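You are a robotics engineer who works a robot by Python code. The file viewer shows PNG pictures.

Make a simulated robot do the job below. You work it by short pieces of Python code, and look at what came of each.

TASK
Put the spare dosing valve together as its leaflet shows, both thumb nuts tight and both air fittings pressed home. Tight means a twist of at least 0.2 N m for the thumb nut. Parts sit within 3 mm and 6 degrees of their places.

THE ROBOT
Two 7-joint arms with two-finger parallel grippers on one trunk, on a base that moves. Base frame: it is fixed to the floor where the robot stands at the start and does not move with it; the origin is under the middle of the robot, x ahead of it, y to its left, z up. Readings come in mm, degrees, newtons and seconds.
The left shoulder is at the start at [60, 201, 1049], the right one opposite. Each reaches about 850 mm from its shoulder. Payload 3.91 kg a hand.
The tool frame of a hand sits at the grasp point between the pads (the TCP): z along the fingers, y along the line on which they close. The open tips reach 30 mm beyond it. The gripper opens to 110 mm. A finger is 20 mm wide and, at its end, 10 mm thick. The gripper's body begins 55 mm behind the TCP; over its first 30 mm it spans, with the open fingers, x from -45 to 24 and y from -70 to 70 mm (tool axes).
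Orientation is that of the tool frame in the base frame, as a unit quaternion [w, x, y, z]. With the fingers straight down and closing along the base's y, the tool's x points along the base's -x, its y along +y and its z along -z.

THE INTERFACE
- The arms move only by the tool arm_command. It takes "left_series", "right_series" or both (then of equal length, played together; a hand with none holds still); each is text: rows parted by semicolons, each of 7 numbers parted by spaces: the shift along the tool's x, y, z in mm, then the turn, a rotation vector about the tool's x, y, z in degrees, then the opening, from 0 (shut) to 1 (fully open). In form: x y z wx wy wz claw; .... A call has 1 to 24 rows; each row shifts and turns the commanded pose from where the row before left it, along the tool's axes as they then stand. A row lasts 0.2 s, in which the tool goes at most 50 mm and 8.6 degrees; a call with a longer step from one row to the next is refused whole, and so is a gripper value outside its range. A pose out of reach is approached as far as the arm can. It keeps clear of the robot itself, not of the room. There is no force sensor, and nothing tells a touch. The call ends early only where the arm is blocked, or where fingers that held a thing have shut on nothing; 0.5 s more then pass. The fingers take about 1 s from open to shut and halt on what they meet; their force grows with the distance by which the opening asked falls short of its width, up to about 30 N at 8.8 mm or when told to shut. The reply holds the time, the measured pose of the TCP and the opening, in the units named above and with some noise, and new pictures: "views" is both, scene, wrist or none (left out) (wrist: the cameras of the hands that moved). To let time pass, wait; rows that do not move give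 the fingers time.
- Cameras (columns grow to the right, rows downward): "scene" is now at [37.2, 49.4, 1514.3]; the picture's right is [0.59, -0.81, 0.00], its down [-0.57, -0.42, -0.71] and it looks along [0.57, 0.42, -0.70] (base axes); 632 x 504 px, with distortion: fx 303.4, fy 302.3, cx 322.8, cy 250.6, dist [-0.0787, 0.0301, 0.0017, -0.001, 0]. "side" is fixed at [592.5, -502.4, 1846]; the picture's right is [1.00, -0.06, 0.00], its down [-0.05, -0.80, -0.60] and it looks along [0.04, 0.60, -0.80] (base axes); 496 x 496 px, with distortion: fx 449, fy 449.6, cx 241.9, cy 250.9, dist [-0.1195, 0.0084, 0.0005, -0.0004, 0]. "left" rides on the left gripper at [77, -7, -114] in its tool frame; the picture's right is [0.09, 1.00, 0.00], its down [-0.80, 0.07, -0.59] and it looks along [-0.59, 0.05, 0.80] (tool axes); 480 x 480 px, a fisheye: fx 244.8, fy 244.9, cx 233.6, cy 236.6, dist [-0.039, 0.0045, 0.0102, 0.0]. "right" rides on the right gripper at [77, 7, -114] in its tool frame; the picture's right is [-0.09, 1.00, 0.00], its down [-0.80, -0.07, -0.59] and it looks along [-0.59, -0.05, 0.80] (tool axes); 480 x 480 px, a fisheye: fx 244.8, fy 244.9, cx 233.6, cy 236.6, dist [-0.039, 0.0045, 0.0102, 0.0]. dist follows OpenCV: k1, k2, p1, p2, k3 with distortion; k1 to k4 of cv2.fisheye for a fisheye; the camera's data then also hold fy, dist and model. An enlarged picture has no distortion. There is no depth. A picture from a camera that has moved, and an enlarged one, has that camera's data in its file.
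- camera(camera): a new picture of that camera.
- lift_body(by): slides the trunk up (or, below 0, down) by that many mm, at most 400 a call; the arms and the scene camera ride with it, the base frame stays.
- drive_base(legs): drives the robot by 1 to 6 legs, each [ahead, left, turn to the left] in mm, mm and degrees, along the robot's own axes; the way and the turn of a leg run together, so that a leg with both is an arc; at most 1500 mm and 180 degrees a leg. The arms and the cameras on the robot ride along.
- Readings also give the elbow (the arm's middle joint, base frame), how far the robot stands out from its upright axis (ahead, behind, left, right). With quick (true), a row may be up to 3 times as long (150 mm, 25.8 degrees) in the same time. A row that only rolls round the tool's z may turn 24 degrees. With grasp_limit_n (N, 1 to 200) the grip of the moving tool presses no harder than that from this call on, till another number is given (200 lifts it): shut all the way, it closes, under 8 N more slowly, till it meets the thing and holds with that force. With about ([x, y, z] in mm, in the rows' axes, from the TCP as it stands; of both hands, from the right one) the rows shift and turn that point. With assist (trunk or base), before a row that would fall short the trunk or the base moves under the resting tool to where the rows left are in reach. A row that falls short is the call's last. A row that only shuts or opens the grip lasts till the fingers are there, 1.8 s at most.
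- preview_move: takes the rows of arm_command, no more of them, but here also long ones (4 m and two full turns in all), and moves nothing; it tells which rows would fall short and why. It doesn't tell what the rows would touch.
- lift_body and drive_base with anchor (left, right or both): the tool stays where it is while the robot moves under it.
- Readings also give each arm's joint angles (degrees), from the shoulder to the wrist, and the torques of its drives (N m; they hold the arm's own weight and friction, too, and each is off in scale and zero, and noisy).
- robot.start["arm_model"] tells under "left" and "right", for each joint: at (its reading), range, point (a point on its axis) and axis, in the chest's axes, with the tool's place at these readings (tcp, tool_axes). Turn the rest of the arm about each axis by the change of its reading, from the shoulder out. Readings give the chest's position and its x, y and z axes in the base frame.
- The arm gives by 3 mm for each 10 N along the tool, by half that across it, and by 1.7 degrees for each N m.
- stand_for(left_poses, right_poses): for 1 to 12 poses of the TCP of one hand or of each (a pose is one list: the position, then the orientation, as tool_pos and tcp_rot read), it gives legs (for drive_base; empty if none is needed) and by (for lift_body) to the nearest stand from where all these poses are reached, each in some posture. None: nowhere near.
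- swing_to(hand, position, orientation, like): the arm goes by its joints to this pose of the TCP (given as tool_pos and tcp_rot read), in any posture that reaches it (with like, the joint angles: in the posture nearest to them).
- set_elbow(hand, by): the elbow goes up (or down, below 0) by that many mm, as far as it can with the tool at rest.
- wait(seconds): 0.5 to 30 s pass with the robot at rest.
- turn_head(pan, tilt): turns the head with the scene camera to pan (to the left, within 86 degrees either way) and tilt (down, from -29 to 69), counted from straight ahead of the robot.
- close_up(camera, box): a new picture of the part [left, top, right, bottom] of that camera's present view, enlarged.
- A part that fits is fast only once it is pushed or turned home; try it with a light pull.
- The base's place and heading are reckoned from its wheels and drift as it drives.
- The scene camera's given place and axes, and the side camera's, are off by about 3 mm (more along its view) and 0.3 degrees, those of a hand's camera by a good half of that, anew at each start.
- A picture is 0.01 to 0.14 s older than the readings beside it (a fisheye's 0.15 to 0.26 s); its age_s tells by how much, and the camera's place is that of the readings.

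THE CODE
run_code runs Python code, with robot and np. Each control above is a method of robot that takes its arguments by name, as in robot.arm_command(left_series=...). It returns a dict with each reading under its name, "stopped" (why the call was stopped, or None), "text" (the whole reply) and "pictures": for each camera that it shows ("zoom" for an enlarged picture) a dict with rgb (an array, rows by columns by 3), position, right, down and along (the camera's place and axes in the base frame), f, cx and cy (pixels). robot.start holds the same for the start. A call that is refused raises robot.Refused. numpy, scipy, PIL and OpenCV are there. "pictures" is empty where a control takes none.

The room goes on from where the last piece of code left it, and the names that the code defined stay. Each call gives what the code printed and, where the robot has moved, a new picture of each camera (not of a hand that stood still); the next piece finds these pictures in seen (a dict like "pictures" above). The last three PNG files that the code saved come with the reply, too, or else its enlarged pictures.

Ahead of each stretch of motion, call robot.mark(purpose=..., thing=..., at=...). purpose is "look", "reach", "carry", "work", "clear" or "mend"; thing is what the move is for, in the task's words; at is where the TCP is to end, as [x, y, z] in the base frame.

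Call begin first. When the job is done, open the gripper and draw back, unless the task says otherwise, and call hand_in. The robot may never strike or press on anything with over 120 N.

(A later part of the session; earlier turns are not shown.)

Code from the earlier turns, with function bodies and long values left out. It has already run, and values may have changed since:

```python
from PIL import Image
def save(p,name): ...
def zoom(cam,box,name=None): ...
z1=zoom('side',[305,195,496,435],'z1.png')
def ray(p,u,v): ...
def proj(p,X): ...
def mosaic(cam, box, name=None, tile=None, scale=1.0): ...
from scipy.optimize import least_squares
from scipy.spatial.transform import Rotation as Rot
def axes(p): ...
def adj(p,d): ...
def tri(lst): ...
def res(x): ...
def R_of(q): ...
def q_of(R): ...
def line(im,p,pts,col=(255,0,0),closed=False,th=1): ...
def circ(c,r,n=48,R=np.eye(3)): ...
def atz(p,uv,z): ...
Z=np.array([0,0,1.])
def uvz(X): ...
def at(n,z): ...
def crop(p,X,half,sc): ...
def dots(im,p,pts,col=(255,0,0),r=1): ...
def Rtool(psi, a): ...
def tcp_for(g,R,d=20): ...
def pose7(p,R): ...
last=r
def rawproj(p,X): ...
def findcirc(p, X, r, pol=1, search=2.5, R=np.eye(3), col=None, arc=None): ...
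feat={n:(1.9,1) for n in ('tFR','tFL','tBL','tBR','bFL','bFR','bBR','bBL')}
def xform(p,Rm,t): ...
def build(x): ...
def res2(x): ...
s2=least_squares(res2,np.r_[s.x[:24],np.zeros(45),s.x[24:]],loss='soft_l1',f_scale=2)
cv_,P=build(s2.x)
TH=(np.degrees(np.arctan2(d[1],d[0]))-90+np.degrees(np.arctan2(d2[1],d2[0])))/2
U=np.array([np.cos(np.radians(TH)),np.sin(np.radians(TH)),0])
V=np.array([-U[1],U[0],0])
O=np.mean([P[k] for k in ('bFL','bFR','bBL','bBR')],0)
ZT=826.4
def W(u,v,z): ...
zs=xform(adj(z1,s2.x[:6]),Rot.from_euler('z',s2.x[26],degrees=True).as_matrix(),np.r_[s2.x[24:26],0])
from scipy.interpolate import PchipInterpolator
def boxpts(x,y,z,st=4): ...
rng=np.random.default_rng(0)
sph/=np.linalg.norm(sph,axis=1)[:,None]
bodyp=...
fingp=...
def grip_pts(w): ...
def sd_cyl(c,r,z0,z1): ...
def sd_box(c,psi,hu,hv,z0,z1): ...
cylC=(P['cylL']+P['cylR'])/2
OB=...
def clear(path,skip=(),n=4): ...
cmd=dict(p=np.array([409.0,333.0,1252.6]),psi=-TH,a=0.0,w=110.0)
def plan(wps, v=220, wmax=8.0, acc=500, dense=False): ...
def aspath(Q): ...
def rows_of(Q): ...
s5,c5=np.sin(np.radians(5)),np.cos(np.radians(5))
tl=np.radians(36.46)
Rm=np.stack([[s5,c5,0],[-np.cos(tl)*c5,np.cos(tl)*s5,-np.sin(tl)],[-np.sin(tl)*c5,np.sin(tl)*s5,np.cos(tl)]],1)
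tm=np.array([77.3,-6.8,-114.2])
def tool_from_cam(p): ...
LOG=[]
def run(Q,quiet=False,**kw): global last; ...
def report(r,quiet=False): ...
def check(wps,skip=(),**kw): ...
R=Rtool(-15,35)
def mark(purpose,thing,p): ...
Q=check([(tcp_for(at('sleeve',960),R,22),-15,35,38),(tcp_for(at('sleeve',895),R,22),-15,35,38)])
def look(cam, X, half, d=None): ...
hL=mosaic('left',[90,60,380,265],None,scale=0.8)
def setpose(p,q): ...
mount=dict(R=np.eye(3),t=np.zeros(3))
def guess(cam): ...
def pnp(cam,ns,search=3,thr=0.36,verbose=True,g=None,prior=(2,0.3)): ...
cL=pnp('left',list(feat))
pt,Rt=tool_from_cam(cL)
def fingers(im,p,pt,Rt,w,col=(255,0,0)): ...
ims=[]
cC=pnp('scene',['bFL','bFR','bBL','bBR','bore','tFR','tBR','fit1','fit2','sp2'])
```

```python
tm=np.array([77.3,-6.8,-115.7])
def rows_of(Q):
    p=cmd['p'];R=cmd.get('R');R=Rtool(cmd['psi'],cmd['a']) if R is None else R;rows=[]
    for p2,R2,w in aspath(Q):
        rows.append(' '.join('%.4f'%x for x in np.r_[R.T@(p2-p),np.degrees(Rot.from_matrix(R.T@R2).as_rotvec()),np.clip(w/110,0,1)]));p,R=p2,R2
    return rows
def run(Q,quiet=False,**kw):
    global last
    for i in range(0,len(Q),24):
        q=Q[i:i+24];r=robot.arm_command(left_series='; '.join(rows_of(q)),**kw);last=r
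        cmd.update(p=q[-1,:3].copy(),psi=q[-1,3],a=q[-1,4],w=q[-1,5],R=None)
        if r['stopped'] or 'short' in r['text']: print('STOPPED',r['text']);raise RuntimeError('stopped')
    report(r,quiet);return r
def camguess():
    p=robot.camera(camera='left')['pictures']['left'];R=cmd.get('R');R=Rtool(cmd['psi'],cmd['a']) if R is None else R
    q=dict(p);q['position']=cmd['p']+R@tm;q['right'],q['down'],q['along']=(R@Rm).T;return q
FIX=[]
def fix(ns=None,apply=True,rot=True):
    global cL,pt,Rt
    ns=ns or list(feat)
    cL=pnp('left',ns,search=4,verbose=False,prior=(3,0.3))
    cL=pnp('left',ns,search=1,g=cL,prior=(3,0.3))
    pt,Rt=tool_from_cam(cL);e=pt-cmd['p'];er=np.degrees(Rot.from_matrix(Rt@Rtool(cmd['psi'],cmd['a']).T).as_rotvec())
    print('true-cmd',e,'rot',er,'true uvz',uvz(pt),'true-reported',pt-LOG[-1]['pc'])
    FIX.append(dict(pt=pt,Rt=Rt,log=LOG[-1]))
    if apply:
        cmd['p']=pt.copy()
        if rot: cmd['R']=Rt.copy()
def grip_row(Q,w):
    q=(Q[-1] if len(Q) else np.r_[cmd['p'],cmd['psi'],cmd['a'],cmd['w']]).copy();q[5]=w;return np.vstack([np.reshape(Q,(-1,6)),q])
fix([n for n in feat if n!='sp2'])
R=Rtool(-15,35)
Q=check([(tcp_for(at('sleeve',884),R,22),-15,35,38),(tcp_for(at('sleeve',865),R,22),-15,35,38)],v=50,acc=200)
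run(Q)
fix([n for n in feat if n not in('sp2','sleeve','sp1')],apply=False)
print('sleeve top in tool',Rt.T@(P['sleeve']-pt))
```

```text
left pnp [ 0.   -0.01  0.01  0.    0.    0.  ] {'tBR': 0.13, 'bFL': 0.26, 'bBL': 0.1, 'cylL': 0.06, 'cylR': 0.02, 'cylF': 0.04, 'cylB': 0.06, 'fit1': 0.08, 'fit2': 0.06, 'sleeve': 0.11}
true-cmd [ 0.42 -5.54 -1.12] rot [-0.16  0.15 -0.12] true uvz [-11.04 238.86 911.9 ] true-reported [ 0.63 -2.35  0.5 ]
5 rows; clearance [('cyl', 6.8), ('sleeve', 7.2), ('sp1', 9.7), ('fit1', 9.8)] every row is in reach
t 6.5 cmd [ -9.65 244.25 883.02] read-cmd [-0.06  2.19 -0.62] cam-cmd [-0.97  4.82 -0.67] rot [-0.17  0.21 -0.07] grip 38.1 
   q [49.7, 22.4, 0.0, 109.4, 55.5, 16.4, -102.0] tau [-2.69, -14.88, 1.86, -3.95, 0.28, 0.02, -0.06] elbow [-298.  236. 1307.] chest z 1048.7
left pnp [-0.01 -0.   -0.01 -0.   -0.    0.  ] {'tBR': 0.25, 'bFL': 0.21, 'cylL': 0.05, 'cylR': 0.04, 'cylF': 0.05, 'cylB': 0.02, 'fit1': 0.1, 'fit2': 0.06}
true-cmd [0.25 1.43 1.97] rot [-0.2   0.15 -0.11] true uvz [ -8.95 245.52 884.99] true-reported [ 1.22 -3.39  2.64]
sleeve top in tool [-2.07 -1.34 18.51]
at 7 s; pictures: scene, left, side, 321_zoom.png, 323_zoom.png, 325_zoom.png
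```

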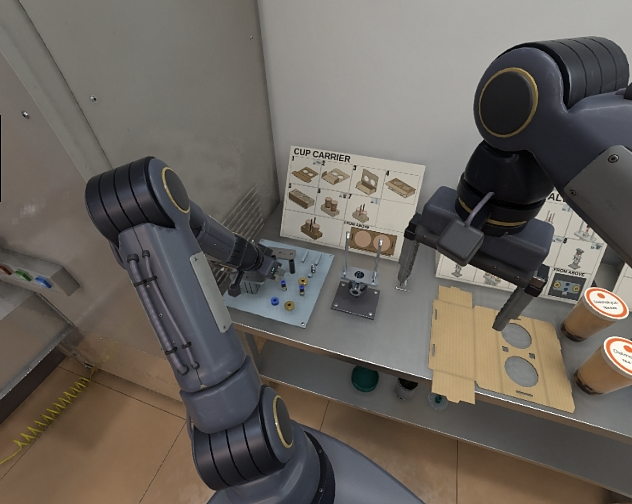

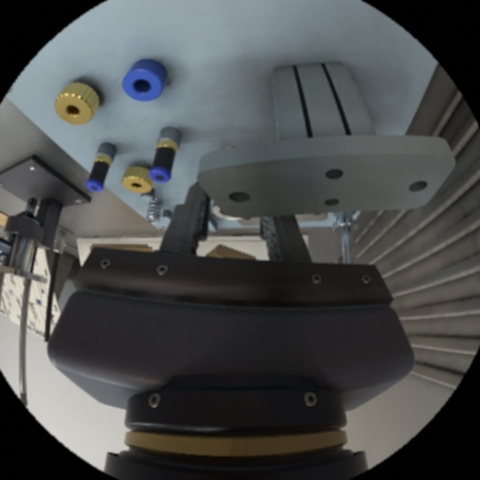

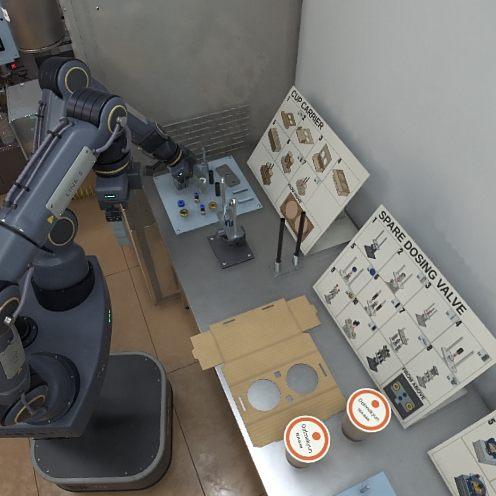

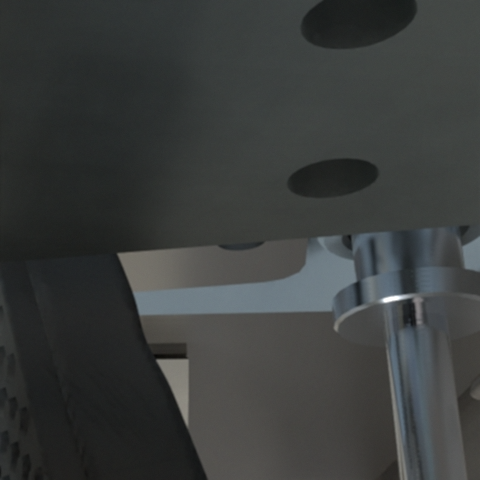

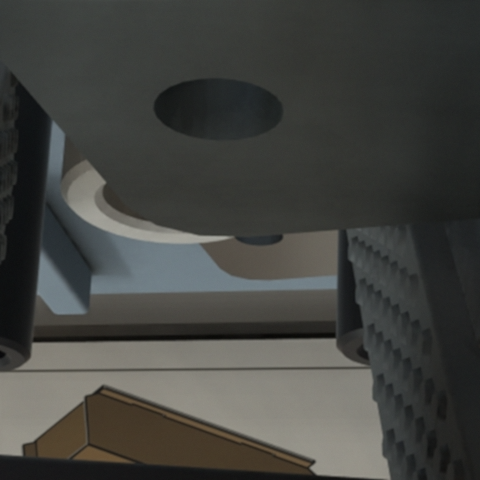

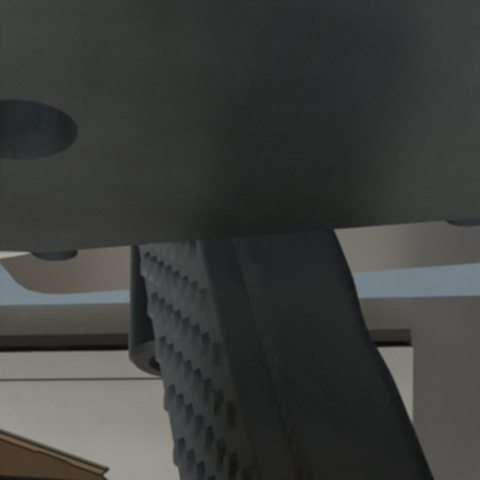

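```python
def blank(): Image.fromarray(np.zeros((8,8,3),np.uint8)).save('a.png')
cmd['p']=pt.copy()
Q=plan([(tcp_for(at('sleeve',865),R,22),-15,35,32)],v=50,acc=300)
run(grip_row(Q,0),grasp_limit_n=15)
fix([n for n in feat if n not in('sp2','sleeve','sp1')],apply=False)
print('sleeve top in tool',Rt.T@(P['sleeve']-pt))
print(last['text'])
blank()
```

```text
t 7.8 cmd [ -9.65 244.25 883.02] read-cmd [-1.46  1.39 -2.52] cam-cmd [-0.94  3.73 -3.42] rot [-0.11  0.06 -0.04] grip 22.9 
   q [51.2, 22.6, 1.5, 109.9, 57.2, 15.6, -104.2] tau [-2.83, -14.55, 1.53, -4.24, 0.18, 0.08, -0.04] elbow [-296.  240. 1307.] chest z 1048.7
left pnp [-0.01 -0.02  0.    0.   -0.    0.01] {'tBR': 0.17, 'bFL': 0.16, 'cylL': 0.02, 'cylF': 0.06, 'cylB': 0.06, 'fit1': 0.08, 'fit2': 0.05}
true-cmd [-0.72  0.07 -1.13] rot [ 0.02 -0.14 -0.09] true uvz [-10.31 244.54 881.9 ] true-reported [ 0.22 -3.66  2.29]
sleeve top in tool [-4.63 -0.1  16.59]
t: 7.8
left_tool_pos: [522.2, 502.0, 880.5]
left_tcp_rot: [0.301, -0.031, 0.953, 0.008]
left_grip_width: 22.9
left_joint angles: [51.2, 22.6, 1.5, 109.9, 57.2, 15.6, -104.2]
left_joint torques: [-2.83, -14.55, 1.53, -4.24, 0.18, 0.08, -0.04]
left_elbow: [254.0, 404.8, 1306.7]
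right_tool_pos: [414.3, 54.7, 1249.6]
right_tcp_rot: [-0.001, 0.001, 1.0, -0.001]
right_grip_width: 109.8
right_joint angles: [-46.7, 24.7, 16.6, 68.5, -16.4, 105.4, 61.0]
right_joint torques: [-3.68, -8.62, 1.94, -7.57, -0.04, 0.04, 0.01]
right_elbow: [265.8, -210.4, 1369.6]
left joints allow a turn about the tool's z of: [180.0, -290.0]
trunk travel left (down, up): [-492.0, 98.0]
robot x, y, heading: [110.2, -0.9, -0.1]
stands out: [437.0, 287.0, 559.0, 298.0]
chest position: [111.3, 0.9, 1048.7]
chest axes: [[1.0, -0.0012, -0.0012], [0.0012, 1.0, -0.0012], [0.0012, 0.0012, 1.0]]
head pan, tilt: [36.3, 44.7]
at 8 s; pictures: scene, left, side, a.png
```

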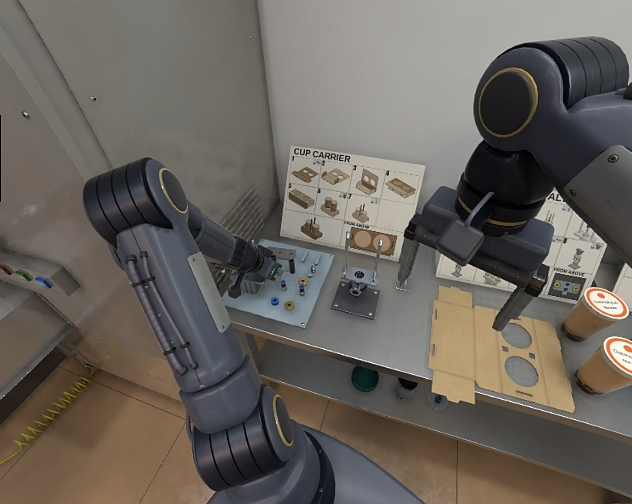

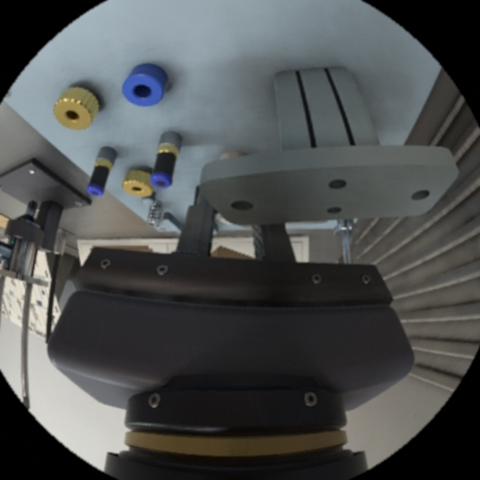

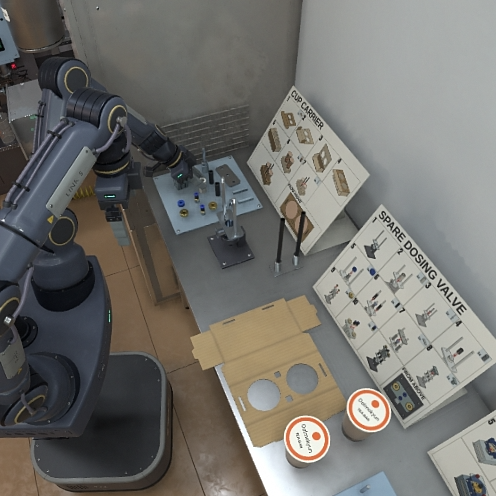

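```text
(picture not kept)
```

```python
held=dict(top=Rt.T@(P['sleeve']-pt),ax=Rt.T@Z,L=44.6,r=11.8);held['top'][1]=0
def held_pts():
    if not held: return np.zeros((0,3))
    if 'pts' in held: return held['pts']
    A=Rot.align_vectors([held['ax']],[Z])[0].as_matrix()
    return np.vstack([circ(held['top']-held['ax']*l,held['r'],17,A) for l in np.linspace(0,held['L'],10)])
def grip_pts(w): return np.vstack([bodyp,fingp+(0,w/2,0),(fingp+(0,w/2,0))*(1,-1,1),held_pts()])
def clear(path,skip=(),n=4):
    m={}
    for p,R,w in path:
        if held: w=max(w,held.get('w',2*held['r']))
        X=grip_pts(w)@R.T+p
        for k,f in OB.items():
            if k not in skip: m[k]=min(m.get(k,1e9),f(X).min())
    return [(k,round(float(v),1)) for k,v in sorted(m.items(),key=lambda kv:kv[1])[:n]]
def wp_bottom(X,psi,a,w=0):
    return (np.array(X)-Rtool(psi,a)@(held['top']-held['ax']*held['L']),psi,a,w)
del OB['sleeve']
wps=[(cmd['p']+[0,0,50],-15,35,0),wp_bottom(W(-42,100,942),-4,35),wp_bottom(W(-36,12,942),0,35),wp_bottom(W(0,0,937),0,35)]
Q=check(wps,skip=('tray',),v=160)
mark('carry','white sleeve into the valve body',wp_bottom(W(0,0,906),0,35)[0])
run(grip_row(Q,0))
VL=['bFL','bFR','bBL','bBR','tFR','tBR','bore','fit1','fit2']
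fix(VL,apply=False)
def show(X,half,marks,cams=('left','side','scene'),name='a.png',size=560,gam=0.8):
    global ZS
    ims=[];ZS={}
    for cam in cams:
        g={'left':lambda:cL,'side':lambda:guess('side'),'scene':lambda:cC,'right':lambda:cR}[cam]()
        p=robot.camera(camera=cam)['pictures'][cam]
        z=setpose(look(cam,np.array(X)+(p['position']-g['position']),half),g);ZS[cam]=z
        z=crop(z,X,(size//2,size//2),size/2/half/(z['f']/((X-z['position'])@z['along'])));ZS[cam+'_c']=dict(z)
        z['rgb']=(255*(z['rgb']/255.)**gam).astype(np.uint8)
        for pts,col in marks: dots(z['rgb'],z,pts,col)
        ims.append(z['rgb'])
    Image.fromarray(np.hstack(ims)).save(name)
cC=pnp('scene',VL);cR=pnp('right',VL)
top=pt+Rt@held['top'];bot=top-Rt@held['ax']*held['L'];print('bottom',uvz(bot))
show(W(0,0,950),40,[(circ(top,11.8,25),(255,0,0)),(circ(bot,11.8,25),(255,0,0)),(circ(P['bore'],12.2,25),(0,255,0))],cams=('left','side','right'))
```

```text
13 rows; clearance [('cyl', 4.8), ('flange', 6.5), ('rodR', 8.1), ('rodL', 8.2)] every row is in reach
t 11.5 cmd [-13.2    0.01 992.54] read-cmd [-0.33  2.36 -0.14] cam-cmd [ 1.36  3.34 -0.06] rot [ 0.06 -0.13  0.02] grip 22.9 
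   q [-12.8, 14.8, -12.7, 117.9, -67.4, 27.2, 70.9] tau [-3.2, -9.46, 1.47, -5.61, -0.18, -0.35, -0.06] elbow [-329.  134. 1361.] chest z 1048.7
left pnp [-0.01 -0.01  0.04 -0.    0.    0.01] {'bFL': 0.06, 'bFR': 0.08, 'bBL': 0.08, 'bBR': 0.06, 'tBR': 0.05, 'bore': 0.06, 'fit1': 0.1, 'fit2': 0.05}
true-cmd [ 0.7  -0.18  1.08] rot [0.16 0.09 0.01] true uvz [-12.59  -0.39 993.62] true-reported [-0.66 -3.52  1.15]
scene pnp [ 2.73  0.59 -0.07 -0.02  0.06 -0.  ] {'bFL': 0.12, 'bFR': 0.08, 'bBL': 0.12, 'bBR': 0.02, 'tFR': 0.06, 'fit1': 0.08, 'fit2': 0.09}
right pnp [ 1.63  0.44 -1.18 -0.02  0.01 -0.12] {'bFR': 0.04, 'bBL': 0.05, 'tFR': 0.02, 'fit1': 0.07, 'fit2': 0.06}
bottom [  0.57  -0.22 938.08]
at 12 s; pictures: scene, left, side, a.png
```

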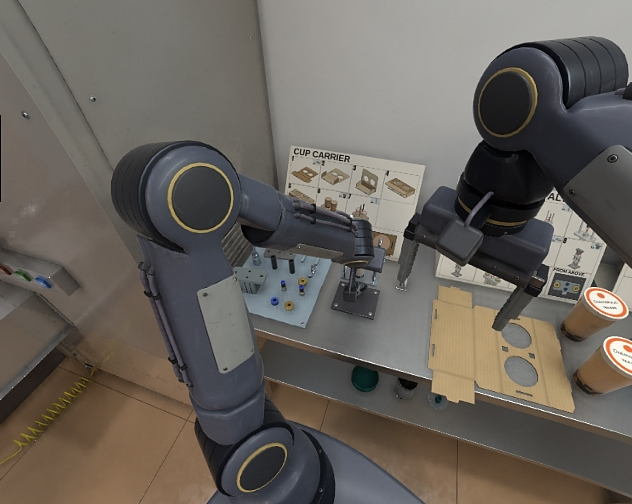

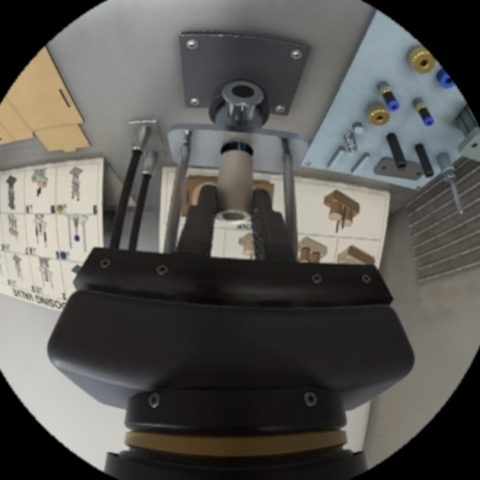

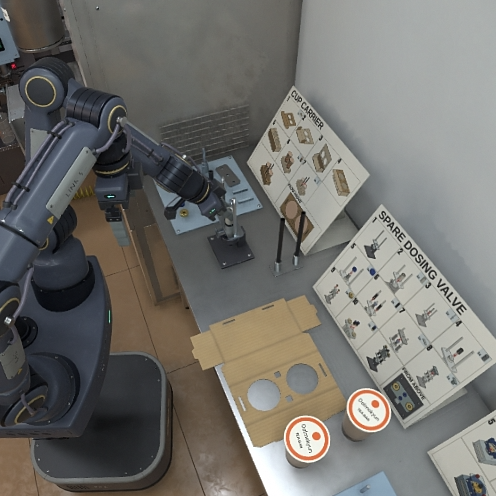

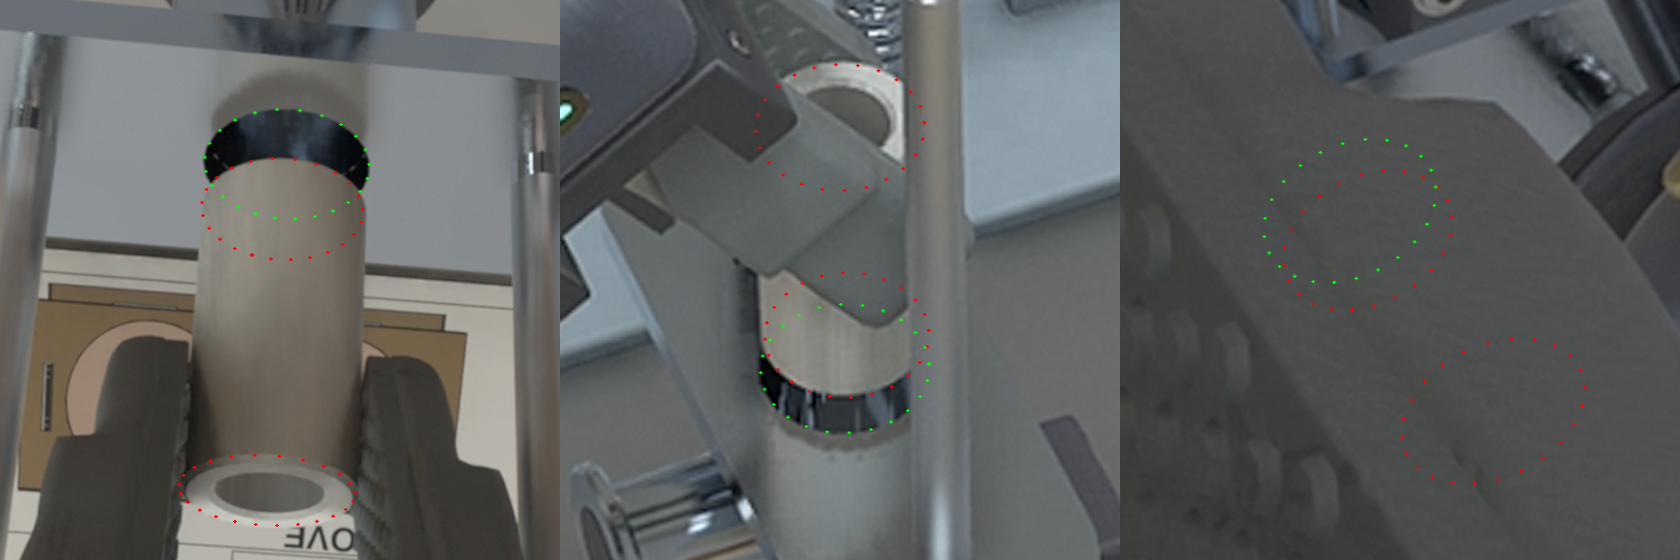

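```python
Q=check([(cmd['p']+[0,0,-29],0,35,0)],skip=('flange','vbody'),v=30,acc=100)
run(grip_row(Q,0))
fix([n for n in VL if n!='bore'],apply=False)
top=pt+Rt@held['top'];bot=top-Rt@held['ax']*held['L'];print('bottom',uvz(bot))
show(W(0,0,945),40,[(circ(top,11.8,25),(255,0,0)),(circ(P['bore'],12.2,25),(0,255,0))],cams=('left','side'))
```

```text
7 rows; clearance [('rodR', 8.1), ('rodL', 8.7), ('tray', 81.6), ('straws', 117.7)] every row is in reach
t 13.3 cmd [-13.2    0.01 963.54] read-cmd [-1.03  1.26 -1.04] cam-cmd [-0.19  1.42 -2.21] rot [ 0.05 -0.25 -0.03] grip 22.9 
   q [-13.9, 18.9, -16.3, 120.2, -79.0, 22.3, 83.4] tau [-3.22, -8.6, 0.68, -3.4, 0.1, 0.36, -0.07] elbow [-313.  118. 1360.] chest z 1048.7
left pnp [ 0.07 -0.05  0.03  0.01  0.02  0.01] {'bFL': 0.04, 'bFR': 0.05, 'bBL': 0.03, 'bBR': 0.06, 'fit1': 0.05, 'fit2': 0.07}
true-cmd [-0.3  -0.18  0.51] rot [ 0.13 -0.14 -0.04] true uvz [-13.54  -0.07 964.05] true-reported [-0.11 -1.6   2.72]
bottom [ -0.17  -0.   908.55]
at 13 s; pictures: scene, left, side, a.png
```

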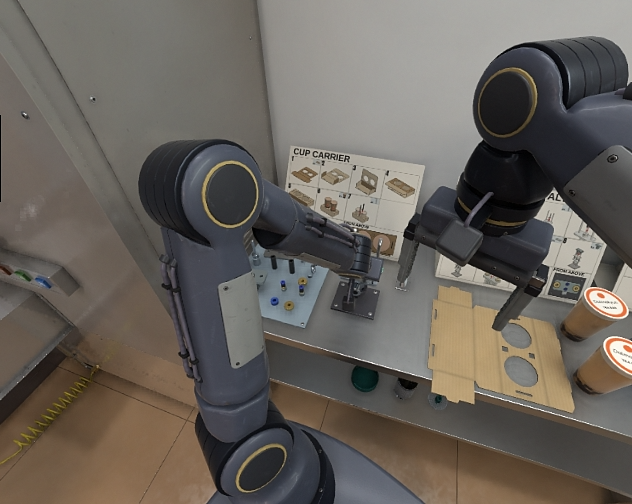

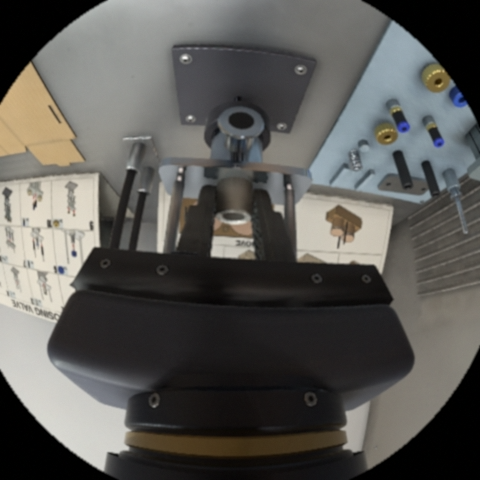

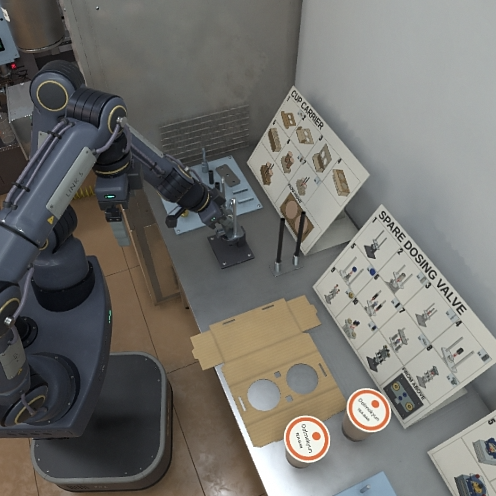

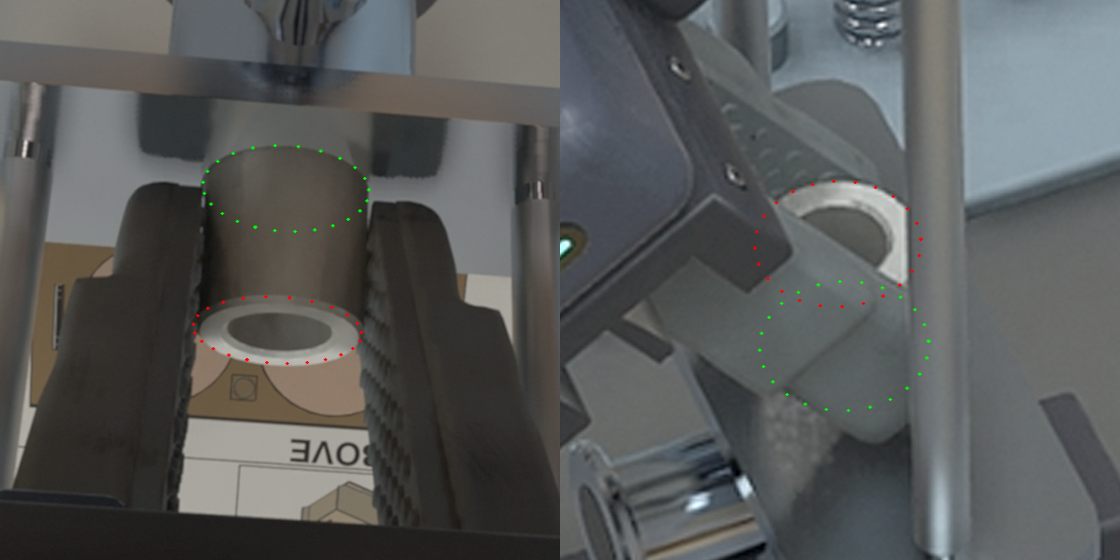

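```python
fingp=np.vstack([boxpts((-10,10),(0,10),(7,30),3),boxpts((-10.5,10.5),(0,16),(-38,7),3),boxpts((-13,13),(0,16),(-55,-38),4)])
mark('clear','white sleeve',cmd['p'])
run(grip_row([],31));held={}
fix([n for n in VL if n!='bore'],apply=False)
show(W(0,0,940),30,[(circ(W(0,0,941.5),11.8,25),(255,0,0)),(circ(W(0,0,941.5),7.3,17),(255,0,0)),(circ(P['bore'],12.2,25),(0,255,0))],cams=('left','side'))
for psi,a in ((60,15),(70,12),(45,20),(90,8),(50,15)):
    R=Rtool(psi,a);print(psi,a,clear([(tcp_for(at('needle',910),R,20),R,24)],('needle',)),clear([(tcp_for(W(0,0,988),R,20),R,20)],()))
```

```text
t 14.3 cmd [-13.2    0.01 963.54] read-cmd [-2.03  0.76 -1.44] cam-cmd [-1.94  2.81 -2.44] rot [-0.01 -0.21 -0.02] grip 31.0 
   q [-14.0, 18.8, -16.4, 120.4, -79.1, 22.3, 83.4] tau [-3.48, -8.96, 1.65, -5.55, -0.13, -0.05, -0.06] elbow [-313.  120. 1358.] chest z 1048.7
left pnp [-0.06  0.15  0.06 -0.03 -0.   -0.02] {'bFL': 0.02, 'bFR': 0.04, 'bBL': 0.03, 'bBR': 0.04, 'fit1': 0.06, 'fit2': 0.07}
true-cmd [-2.26  0.45 -0.39] rot [ 0.05 -0.16 -0.08] true uvz [-15.19   1.16 963.15] true-reported [-0.32 -2.36  2.06]
60 15 [('wall', 23.2), ('holder', 28.9), ('sp1', 43.7), ('cyl', 54.5)] [('rodR', -3.3), ('rodL', 15.3), ('flange', 45.3), ('vbody', 60.8)]
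70 12 [('wall', 25.3), ('holder', 29.3), ('sp1', 46.6), ('cyl', 53.3)] [('rodR', -2.5), ('rodL', 13.3), ('flange', 45.6), ('vbody', 61.1)]
45 20 [('wall', 15.8), ('holder', 28.3), ('sp1', 40.1), ('cyl', 55.7)] [('rodR', -3.1), ('rodL', 12.2), ('flange', 44.7), ('vbody', 60.2)]
90 8 [('wall', 21.5), ('holder', 29.9), ('sp1', 50.5), ('cyl', 53.6)] [('rodR', -0.3), ('rodL', 10.2), ('flange', 46.2), ('vbody', 61.7)]
50 15 [('wall', 14.7), ('holder', 28.9), ('sp1', 40.8), ('cyl', 55.9)] [('rodR', -2.4), ('rodL', 14.0), ('flange', 45.3), ('vbody', 60.8)]
at 14 s; pictures: scene, left, side, a.png
```

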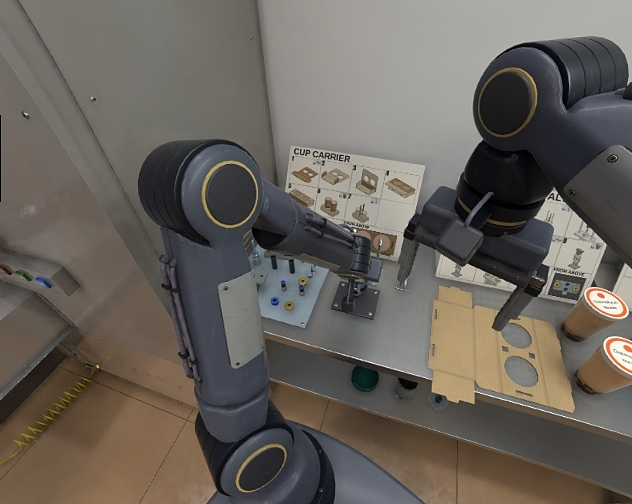

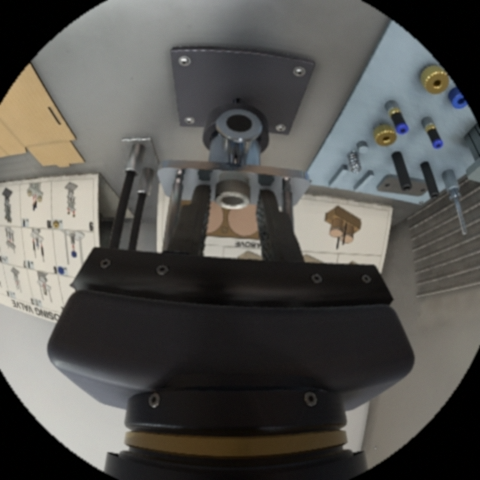

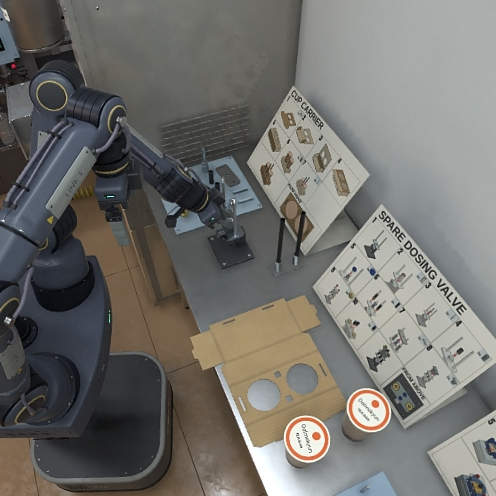

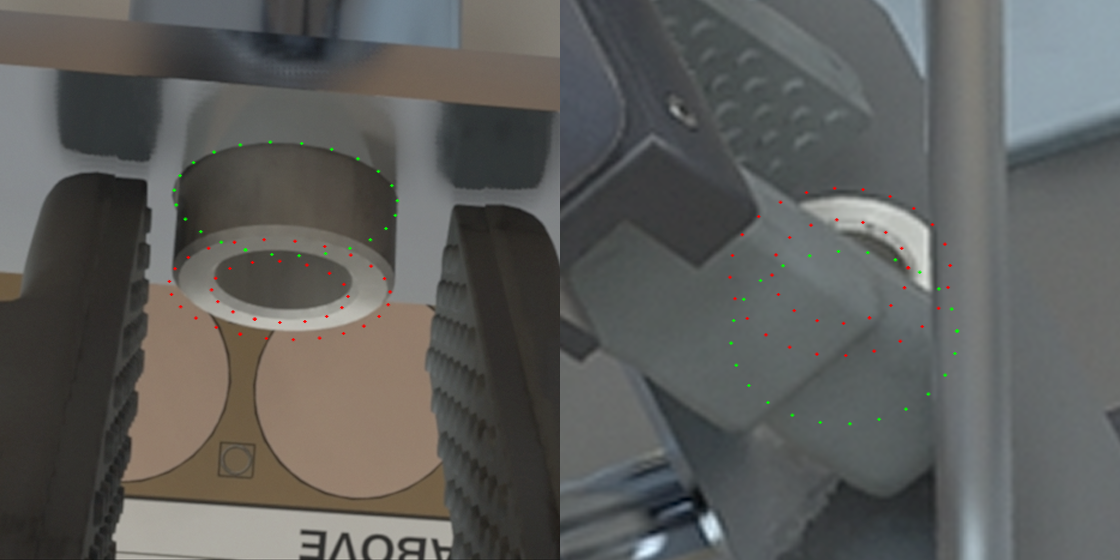

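```python
feat.pop('sleeve');feat.pop('bore');VL=[n for n in VL if n!='bore']
OB['sleeve_in']=sd_cyl(O,12,900,940.3)
def gp(X,psi,a,w,d=20): return (tcp_for(X,Rtool(psi,a),d),psi,a,w)
cmd['p']=cmd['p']+np.array([-0.8,0,0])
wps=[gp(W(-48,6,985),0,35,31),gp(W(-35,150,990),22,26,30),gp(at('needle',955)-8*V,55,15,26),gp(at('needle',923),55,15,26)]
Q=check(wps,v=180)
k=3
mark('clear','white sleeve',Q[k-1,:3])
print([uvz(q[:3]).round() for q in Q[:5]])
mark('reach','needle',gp(at('needle',913),55,15,26)[0])
run(grip_row(Q,26))
fix(apply=False)
print('needle top in tool',Rt.T@(P['needle']-pt))
cC=pnp('scene',VL)
print('sleeve', [uvz(atz(z,findcirc(z,W(0,0,939.6),7.3,1,search=2)[0],939.6)) for z in (setpose(look('scene',W(0,0,940),20),cC),setpose(look('side',W(0,0,940),20),guess('side')))])
show(at('needle',900),45,[(circ(P['needle'],3.0,13),(255,0,0)),(circ(at('needle',868.5),10,25),(0,255,0)),(circ(at('needle',864.7),10,25),(0,255,0))],cams=('left','side','scene'))
```

```text
14 rows; clearance [('rodR', 3.0), ('rodL', 3.1), ('flange', 3.1), ('sleeve_in', 3.3)] every row is in reach
[array([-21.,  -0., 970.]), array([-42.,   1., 988.]), array([ -65.,   17., 1004.]), array([ -64.,   52., 1006.]), array([ -59.,   87., 1007.])]
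t 18.0 cmd [ 36.79 319.32 942.32] read-cmd [ 1.55  0.16 -1.12] cam-cmd [ 0.15  0.46 -1.95] rot [ 0.1  -0.12 -0.01] grip 25.2 
   q [21.4, 29.6, -25.4, 80.5, -14.1, 46.2, 39.6] tau [-4.57, -16.09, 0.03, -6.61, -0.17, -0.19, 0.03] elbow [-239.  176. 1302.] chest z 1048.7
left pnp [ 0.03 -0.04 -0.04  0.02  0.01  0.01] {'tFL': 0.02, 'tBL': 0.04, 'cylF': 0.06, 'cylB': 0.05, 'sp1': 0.1, 'sp2': 0.06}
true-cmd [ 2.43 -2.24 -0.23] rot [ 0.21  0.18 -0.12] true uvz [ 38.37 316.42 942.09] true-reported [ 2.28 -2.7   1.72]
needle top in tool [-1.55  2.9  19.68]
scene pnp [ 1.69  0.33 -1.05  0.03 -0.01 -0.04] {'bFL': 0.13, 'bFR': 0.09, 'bBL': 0.08, 'bBR': 0.05, 'tFR': 0.06, 'tBR': 0.04, 'fit1': 0.02, 'fit2': 0.1}
sleeve [array([  0.02,   0.41, 939.6 ]), array([  0.04,   0.25, 939.6 ])]
at 18 s; pictures: scene, left, side, a.png
```

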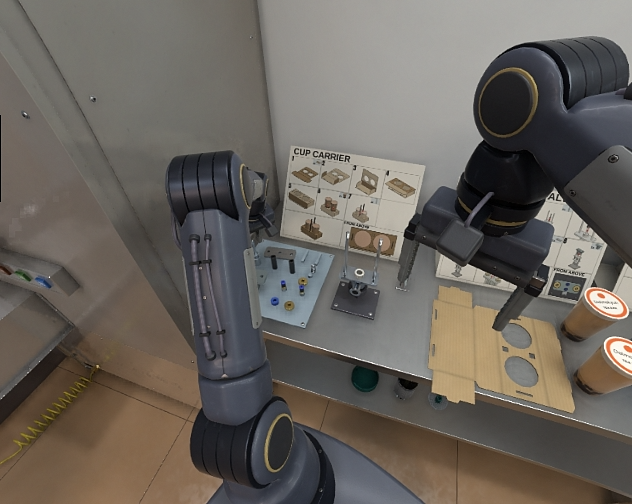

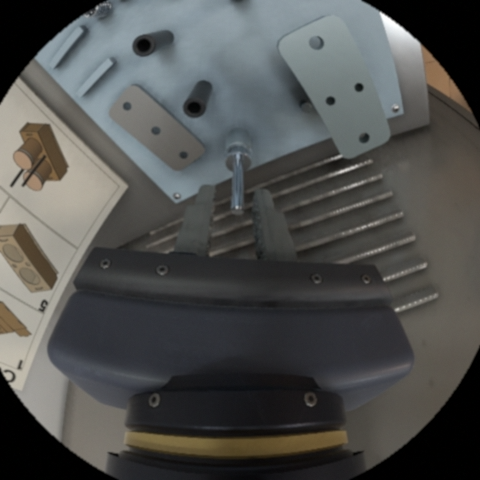

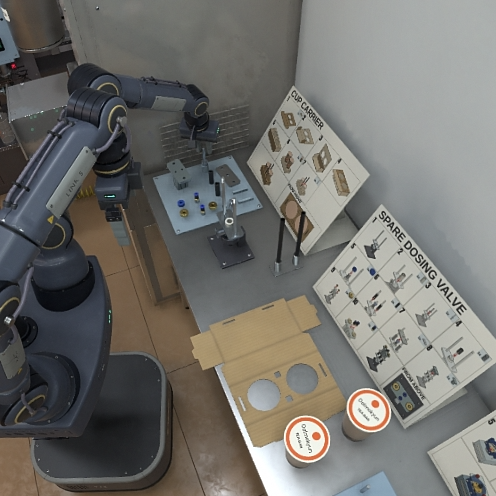

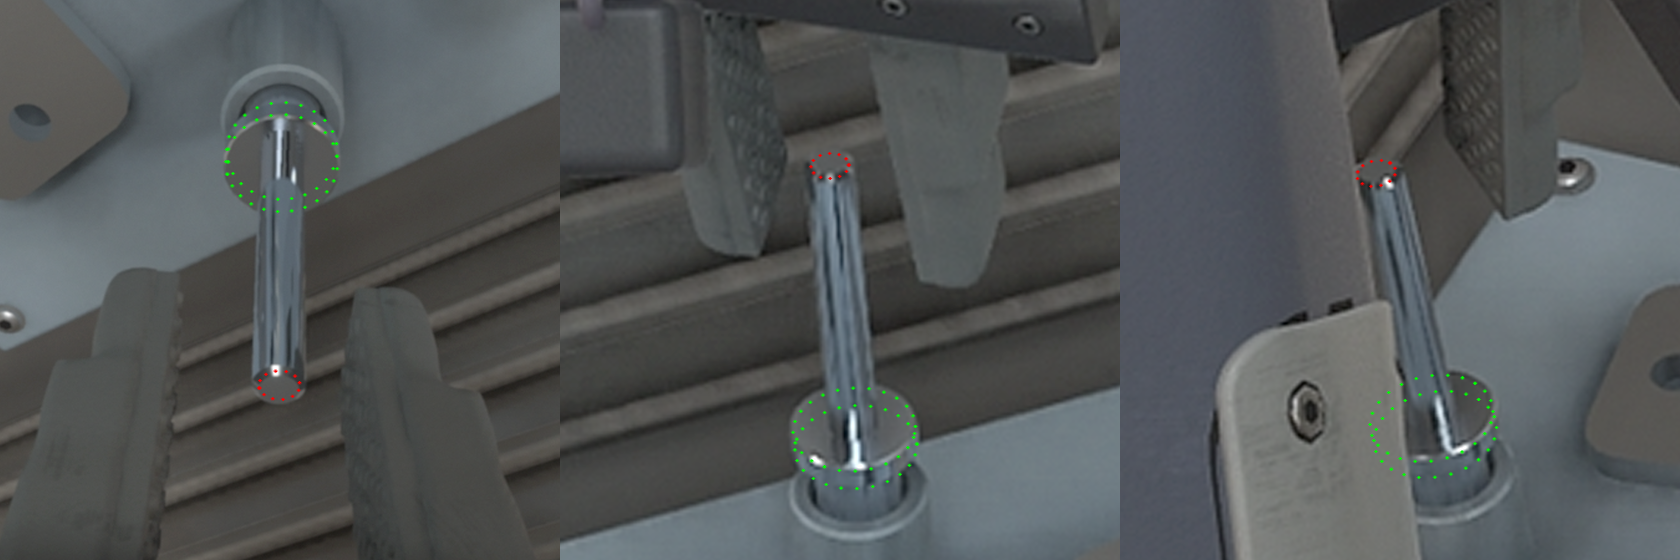

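```python
cmd['p']=pt.copy();cmd['R']=Rt.copy()
Q=plan([gp(at('needle',913),55,15,18)],v=40,acc=150)
run(grip_row(Q,0),grasp_limit_n=20)
fix(apply=False)
print('needle top in tool',Rt.T@(P['needle']-pt))
show(at('needle',895),45,[(circ(P['needle'],3.0,13),(255,0,0)),(circ(at('needle',868.5),10,25),(0,255,0))],cams=('left','side','scene'))
```

```text
t 20.3 cmd [ 36.79 319.32 932.32] read-cmd [-3.75  4.06 -0.42] cam-cmd [-3.17  3.16 -0.24] rot [-0.21 -0.25  0.23] grip 6.8 
   q [22.7, 30.2, -25.1, 81.0, -13.3, 44.8, 38.8] tau [-3.96, -15.9, -0.31, -5.0, -0.21, 0.13, -0.01] elbow [-240.  176. 1298.] chest z 1048.7
left pnp [0.   0.   0.01 0.   0.   0.  ] {'tFL': 0.03, 'tBL': 0.09, 'cylL': 0.04, 'cylF': 0.04, 'cylB': 0.06, 'sp1': 0.05, 'sp2': 0.1}
true-cmd [-0.65  0.62  1.21] rot [-0.16 -0.05  0.13] true uvz [ 36.37 320.11 933.52] true-reported [ 2.53 -2.55  1.45]
needle top in tool [-2.04 -0.79 10.9 ]
at 20 s; pictures: scene, left, side, a.png
```

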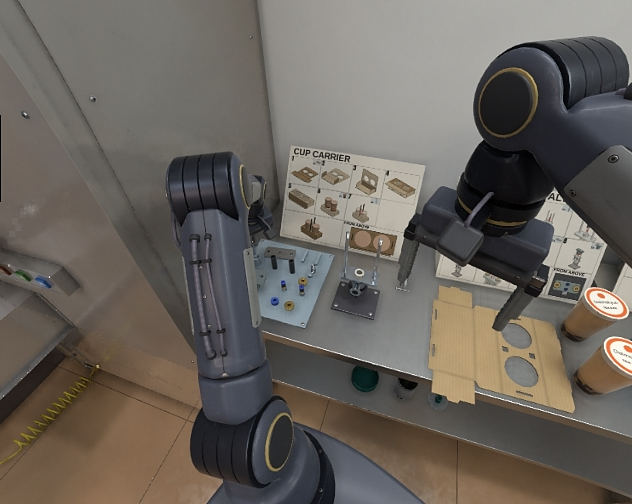

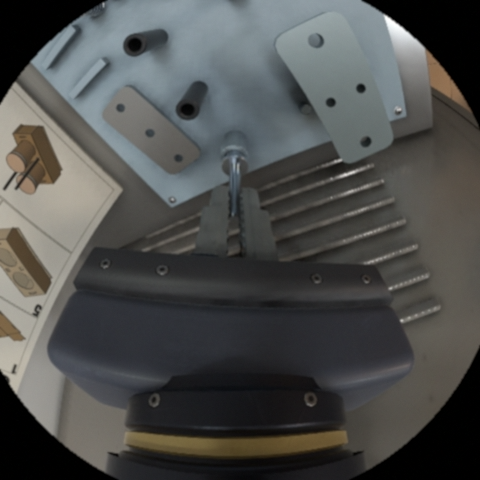

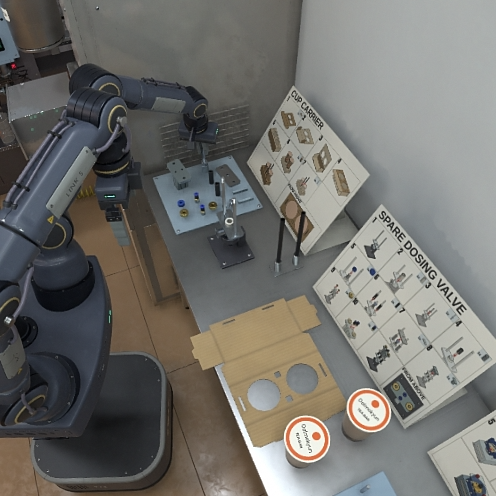

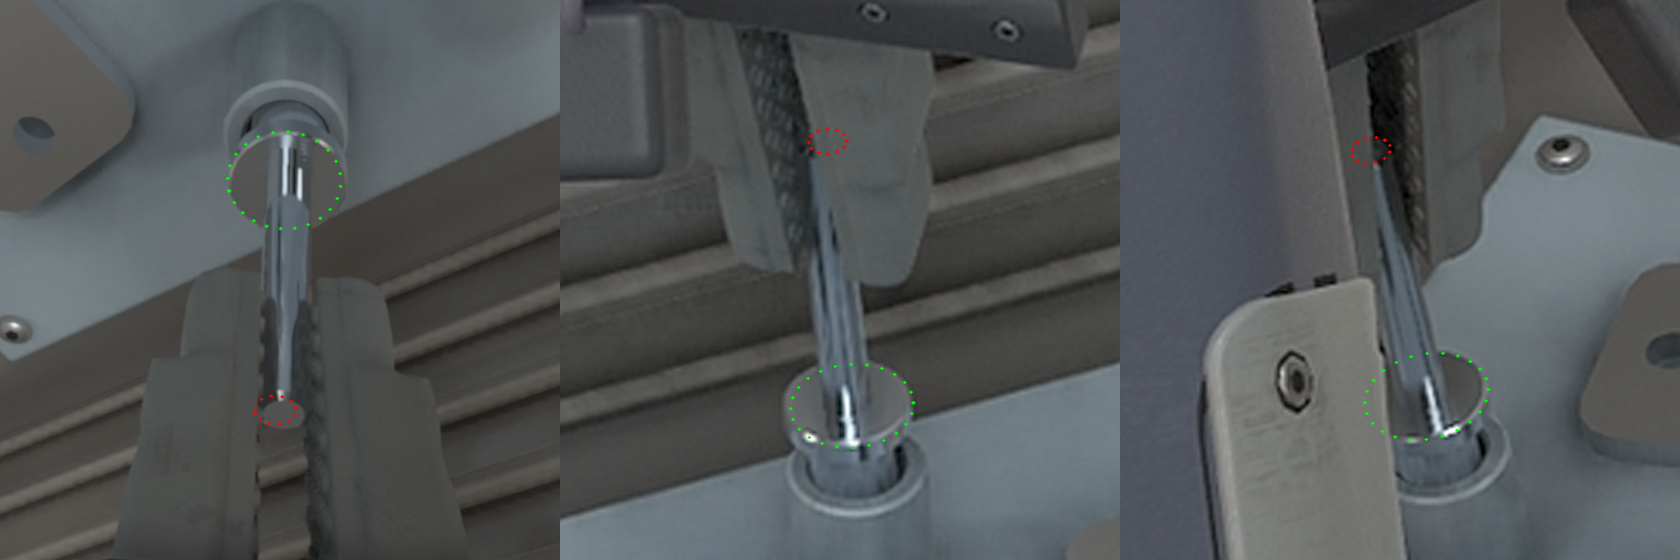

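```python
held=dict(top=Rt.T@(P['needle']-pt),ax=Rt.T@Z,L=97.1,r=7,w=7.6);held['top'][1]=0;held['ax'][1]=0
del OB['needle'];OB['holder']=sd_cyl(P['needle'],11,ZT,854)
wps=[(cmd['p']+[0,0,42],55,15,0),wp_bottom(W(15,250,925),48,15),wp_bottom(W(-32,70,958),28,15),wp_bottom(W(-26,14,957),21,15),wp_bottom(W(1.5,-1.5,947),20,15)]
Q=check(wps,skip=('tray','holder'),v=170,acc=250)
mark('carry','needle into the sleeve',wp_bottom(W(0,0,907),20,15)[0])
run(grip_row(Q,0))
fix(VL,apply=False)
cC=pnp('scene',VL,verbose=False)
top=pt+Rt@held['top'];ax=Rt@held['ax'];bot=top-ax*held['L'];print('bottom',uvz(bot))
show(W(0,0,965),40,[(circ(top-55*ax,10,25),(255,0,0)),(circ(bot+6*ax,6.7,17),(255,0,0)),(circ(bot,3,9),(255,0,0)),(circ(W(0,0.3,939.6),7.3,25),(0,255,0))])
```

```text
16 rows; clearance [('sleeve_in', 6.7), ('rodR', 10.0), ('rodL', 13.3), ('flange', 16.5)] every row is in reach
t 24.3 cmd [  -3.23   -3.22 1054.1 ] read-cmd [-3.01  4.21 -1.6 ] cam-cmd [-3.5   3.94 -2.26] rot [-0.02 -0.09  0.18] grip 6.8 
   q [-13.8, 18.2, -11.0, 94.1, -30.6, 60.5, 54.0] tau [-4.01, -10.52, 1.63, -6.65, -0.26, -0.33, -0.01] elbow [-312.  120. 1359.] chest z 1048.7
left pnp [ 0.01 -0.03 -0.01  0.01  0.    0.  ] {'bFL': 0.03, 'bFR': 0.07, 'tFR': 0.14, 'tBR': 0.02, 'fit1': 0.09, 'fit2': 0.02}
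true-cmd [-1.61  1.88  0.35] rot [ 0.05 -0.03  0.06] true uvz [  -4.14   -0.92 1054.45] true-reported [ 1.89 -2.06  2.6 ]
bottom [  0.68   0.88 947.35]
at 24 s; pictures: scene, left, side, a.png
```

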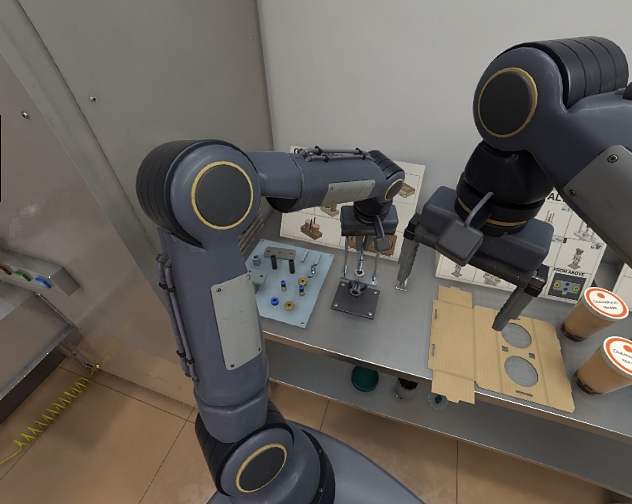

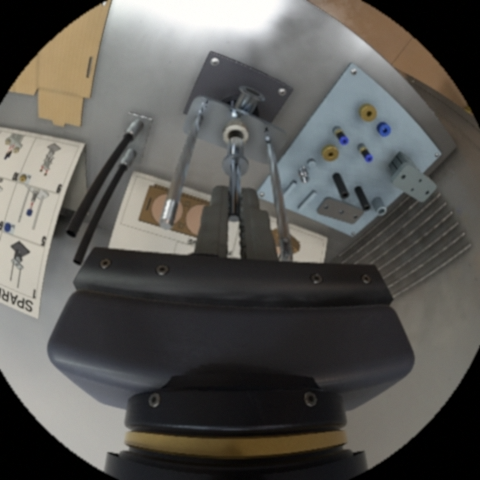

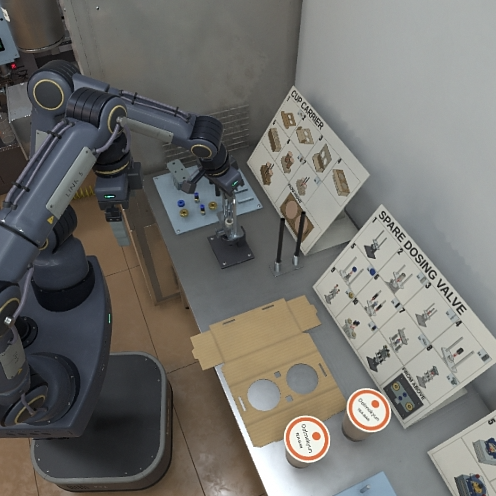

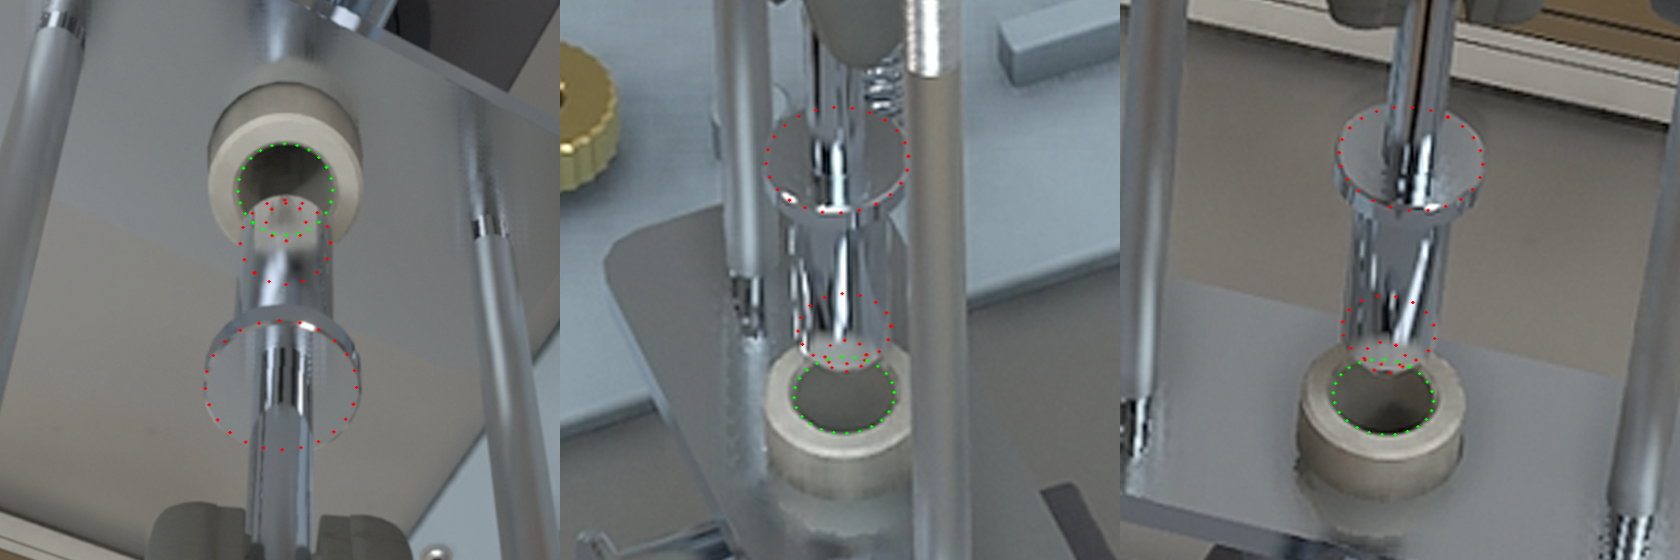

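```python
Q=check([(cmd['p']-0.5*V+[0,0,-6],20,15,0),(cmd['p']-0.5*V+[0,0,-41.5],20,15,0)],skip=('flange','vbody','sleeve_in'),v=35,acc=100)
assert clear(aspath(Q),('flange','vbody','sleeve_in'))[0][1]>2.0
run(grip_row(Q,0))
fix(VL,apply=False)
top=pt+Rt@held['top'];ax=Rt@held['ax'];bot=top-ax*held['L'];print('bottom',uvz(bot))
show(W(0,0,960),40,[(circ(top-55*ax,10,25),(255,0,0))])
```

```text
8 rows; clearance [('rodR', 1.6), ('rodL', 8.2), ('tray', 79.1), ('straws', 85.9)] every row is in reach
Traceback (most recent call last):
  File "code24", line 3, in <module>
    assert clear(aspath(Q),('flange','vbody','sleeve_in'))[0][1]>2.0
           ^^^^^^^^^^^^^^^^^^^^^^^^^^^^^^^^^^^^^^^^^^^^^^^^^^^^^^^^^
AssertionError
at 24 s; pictures: scene, side
```

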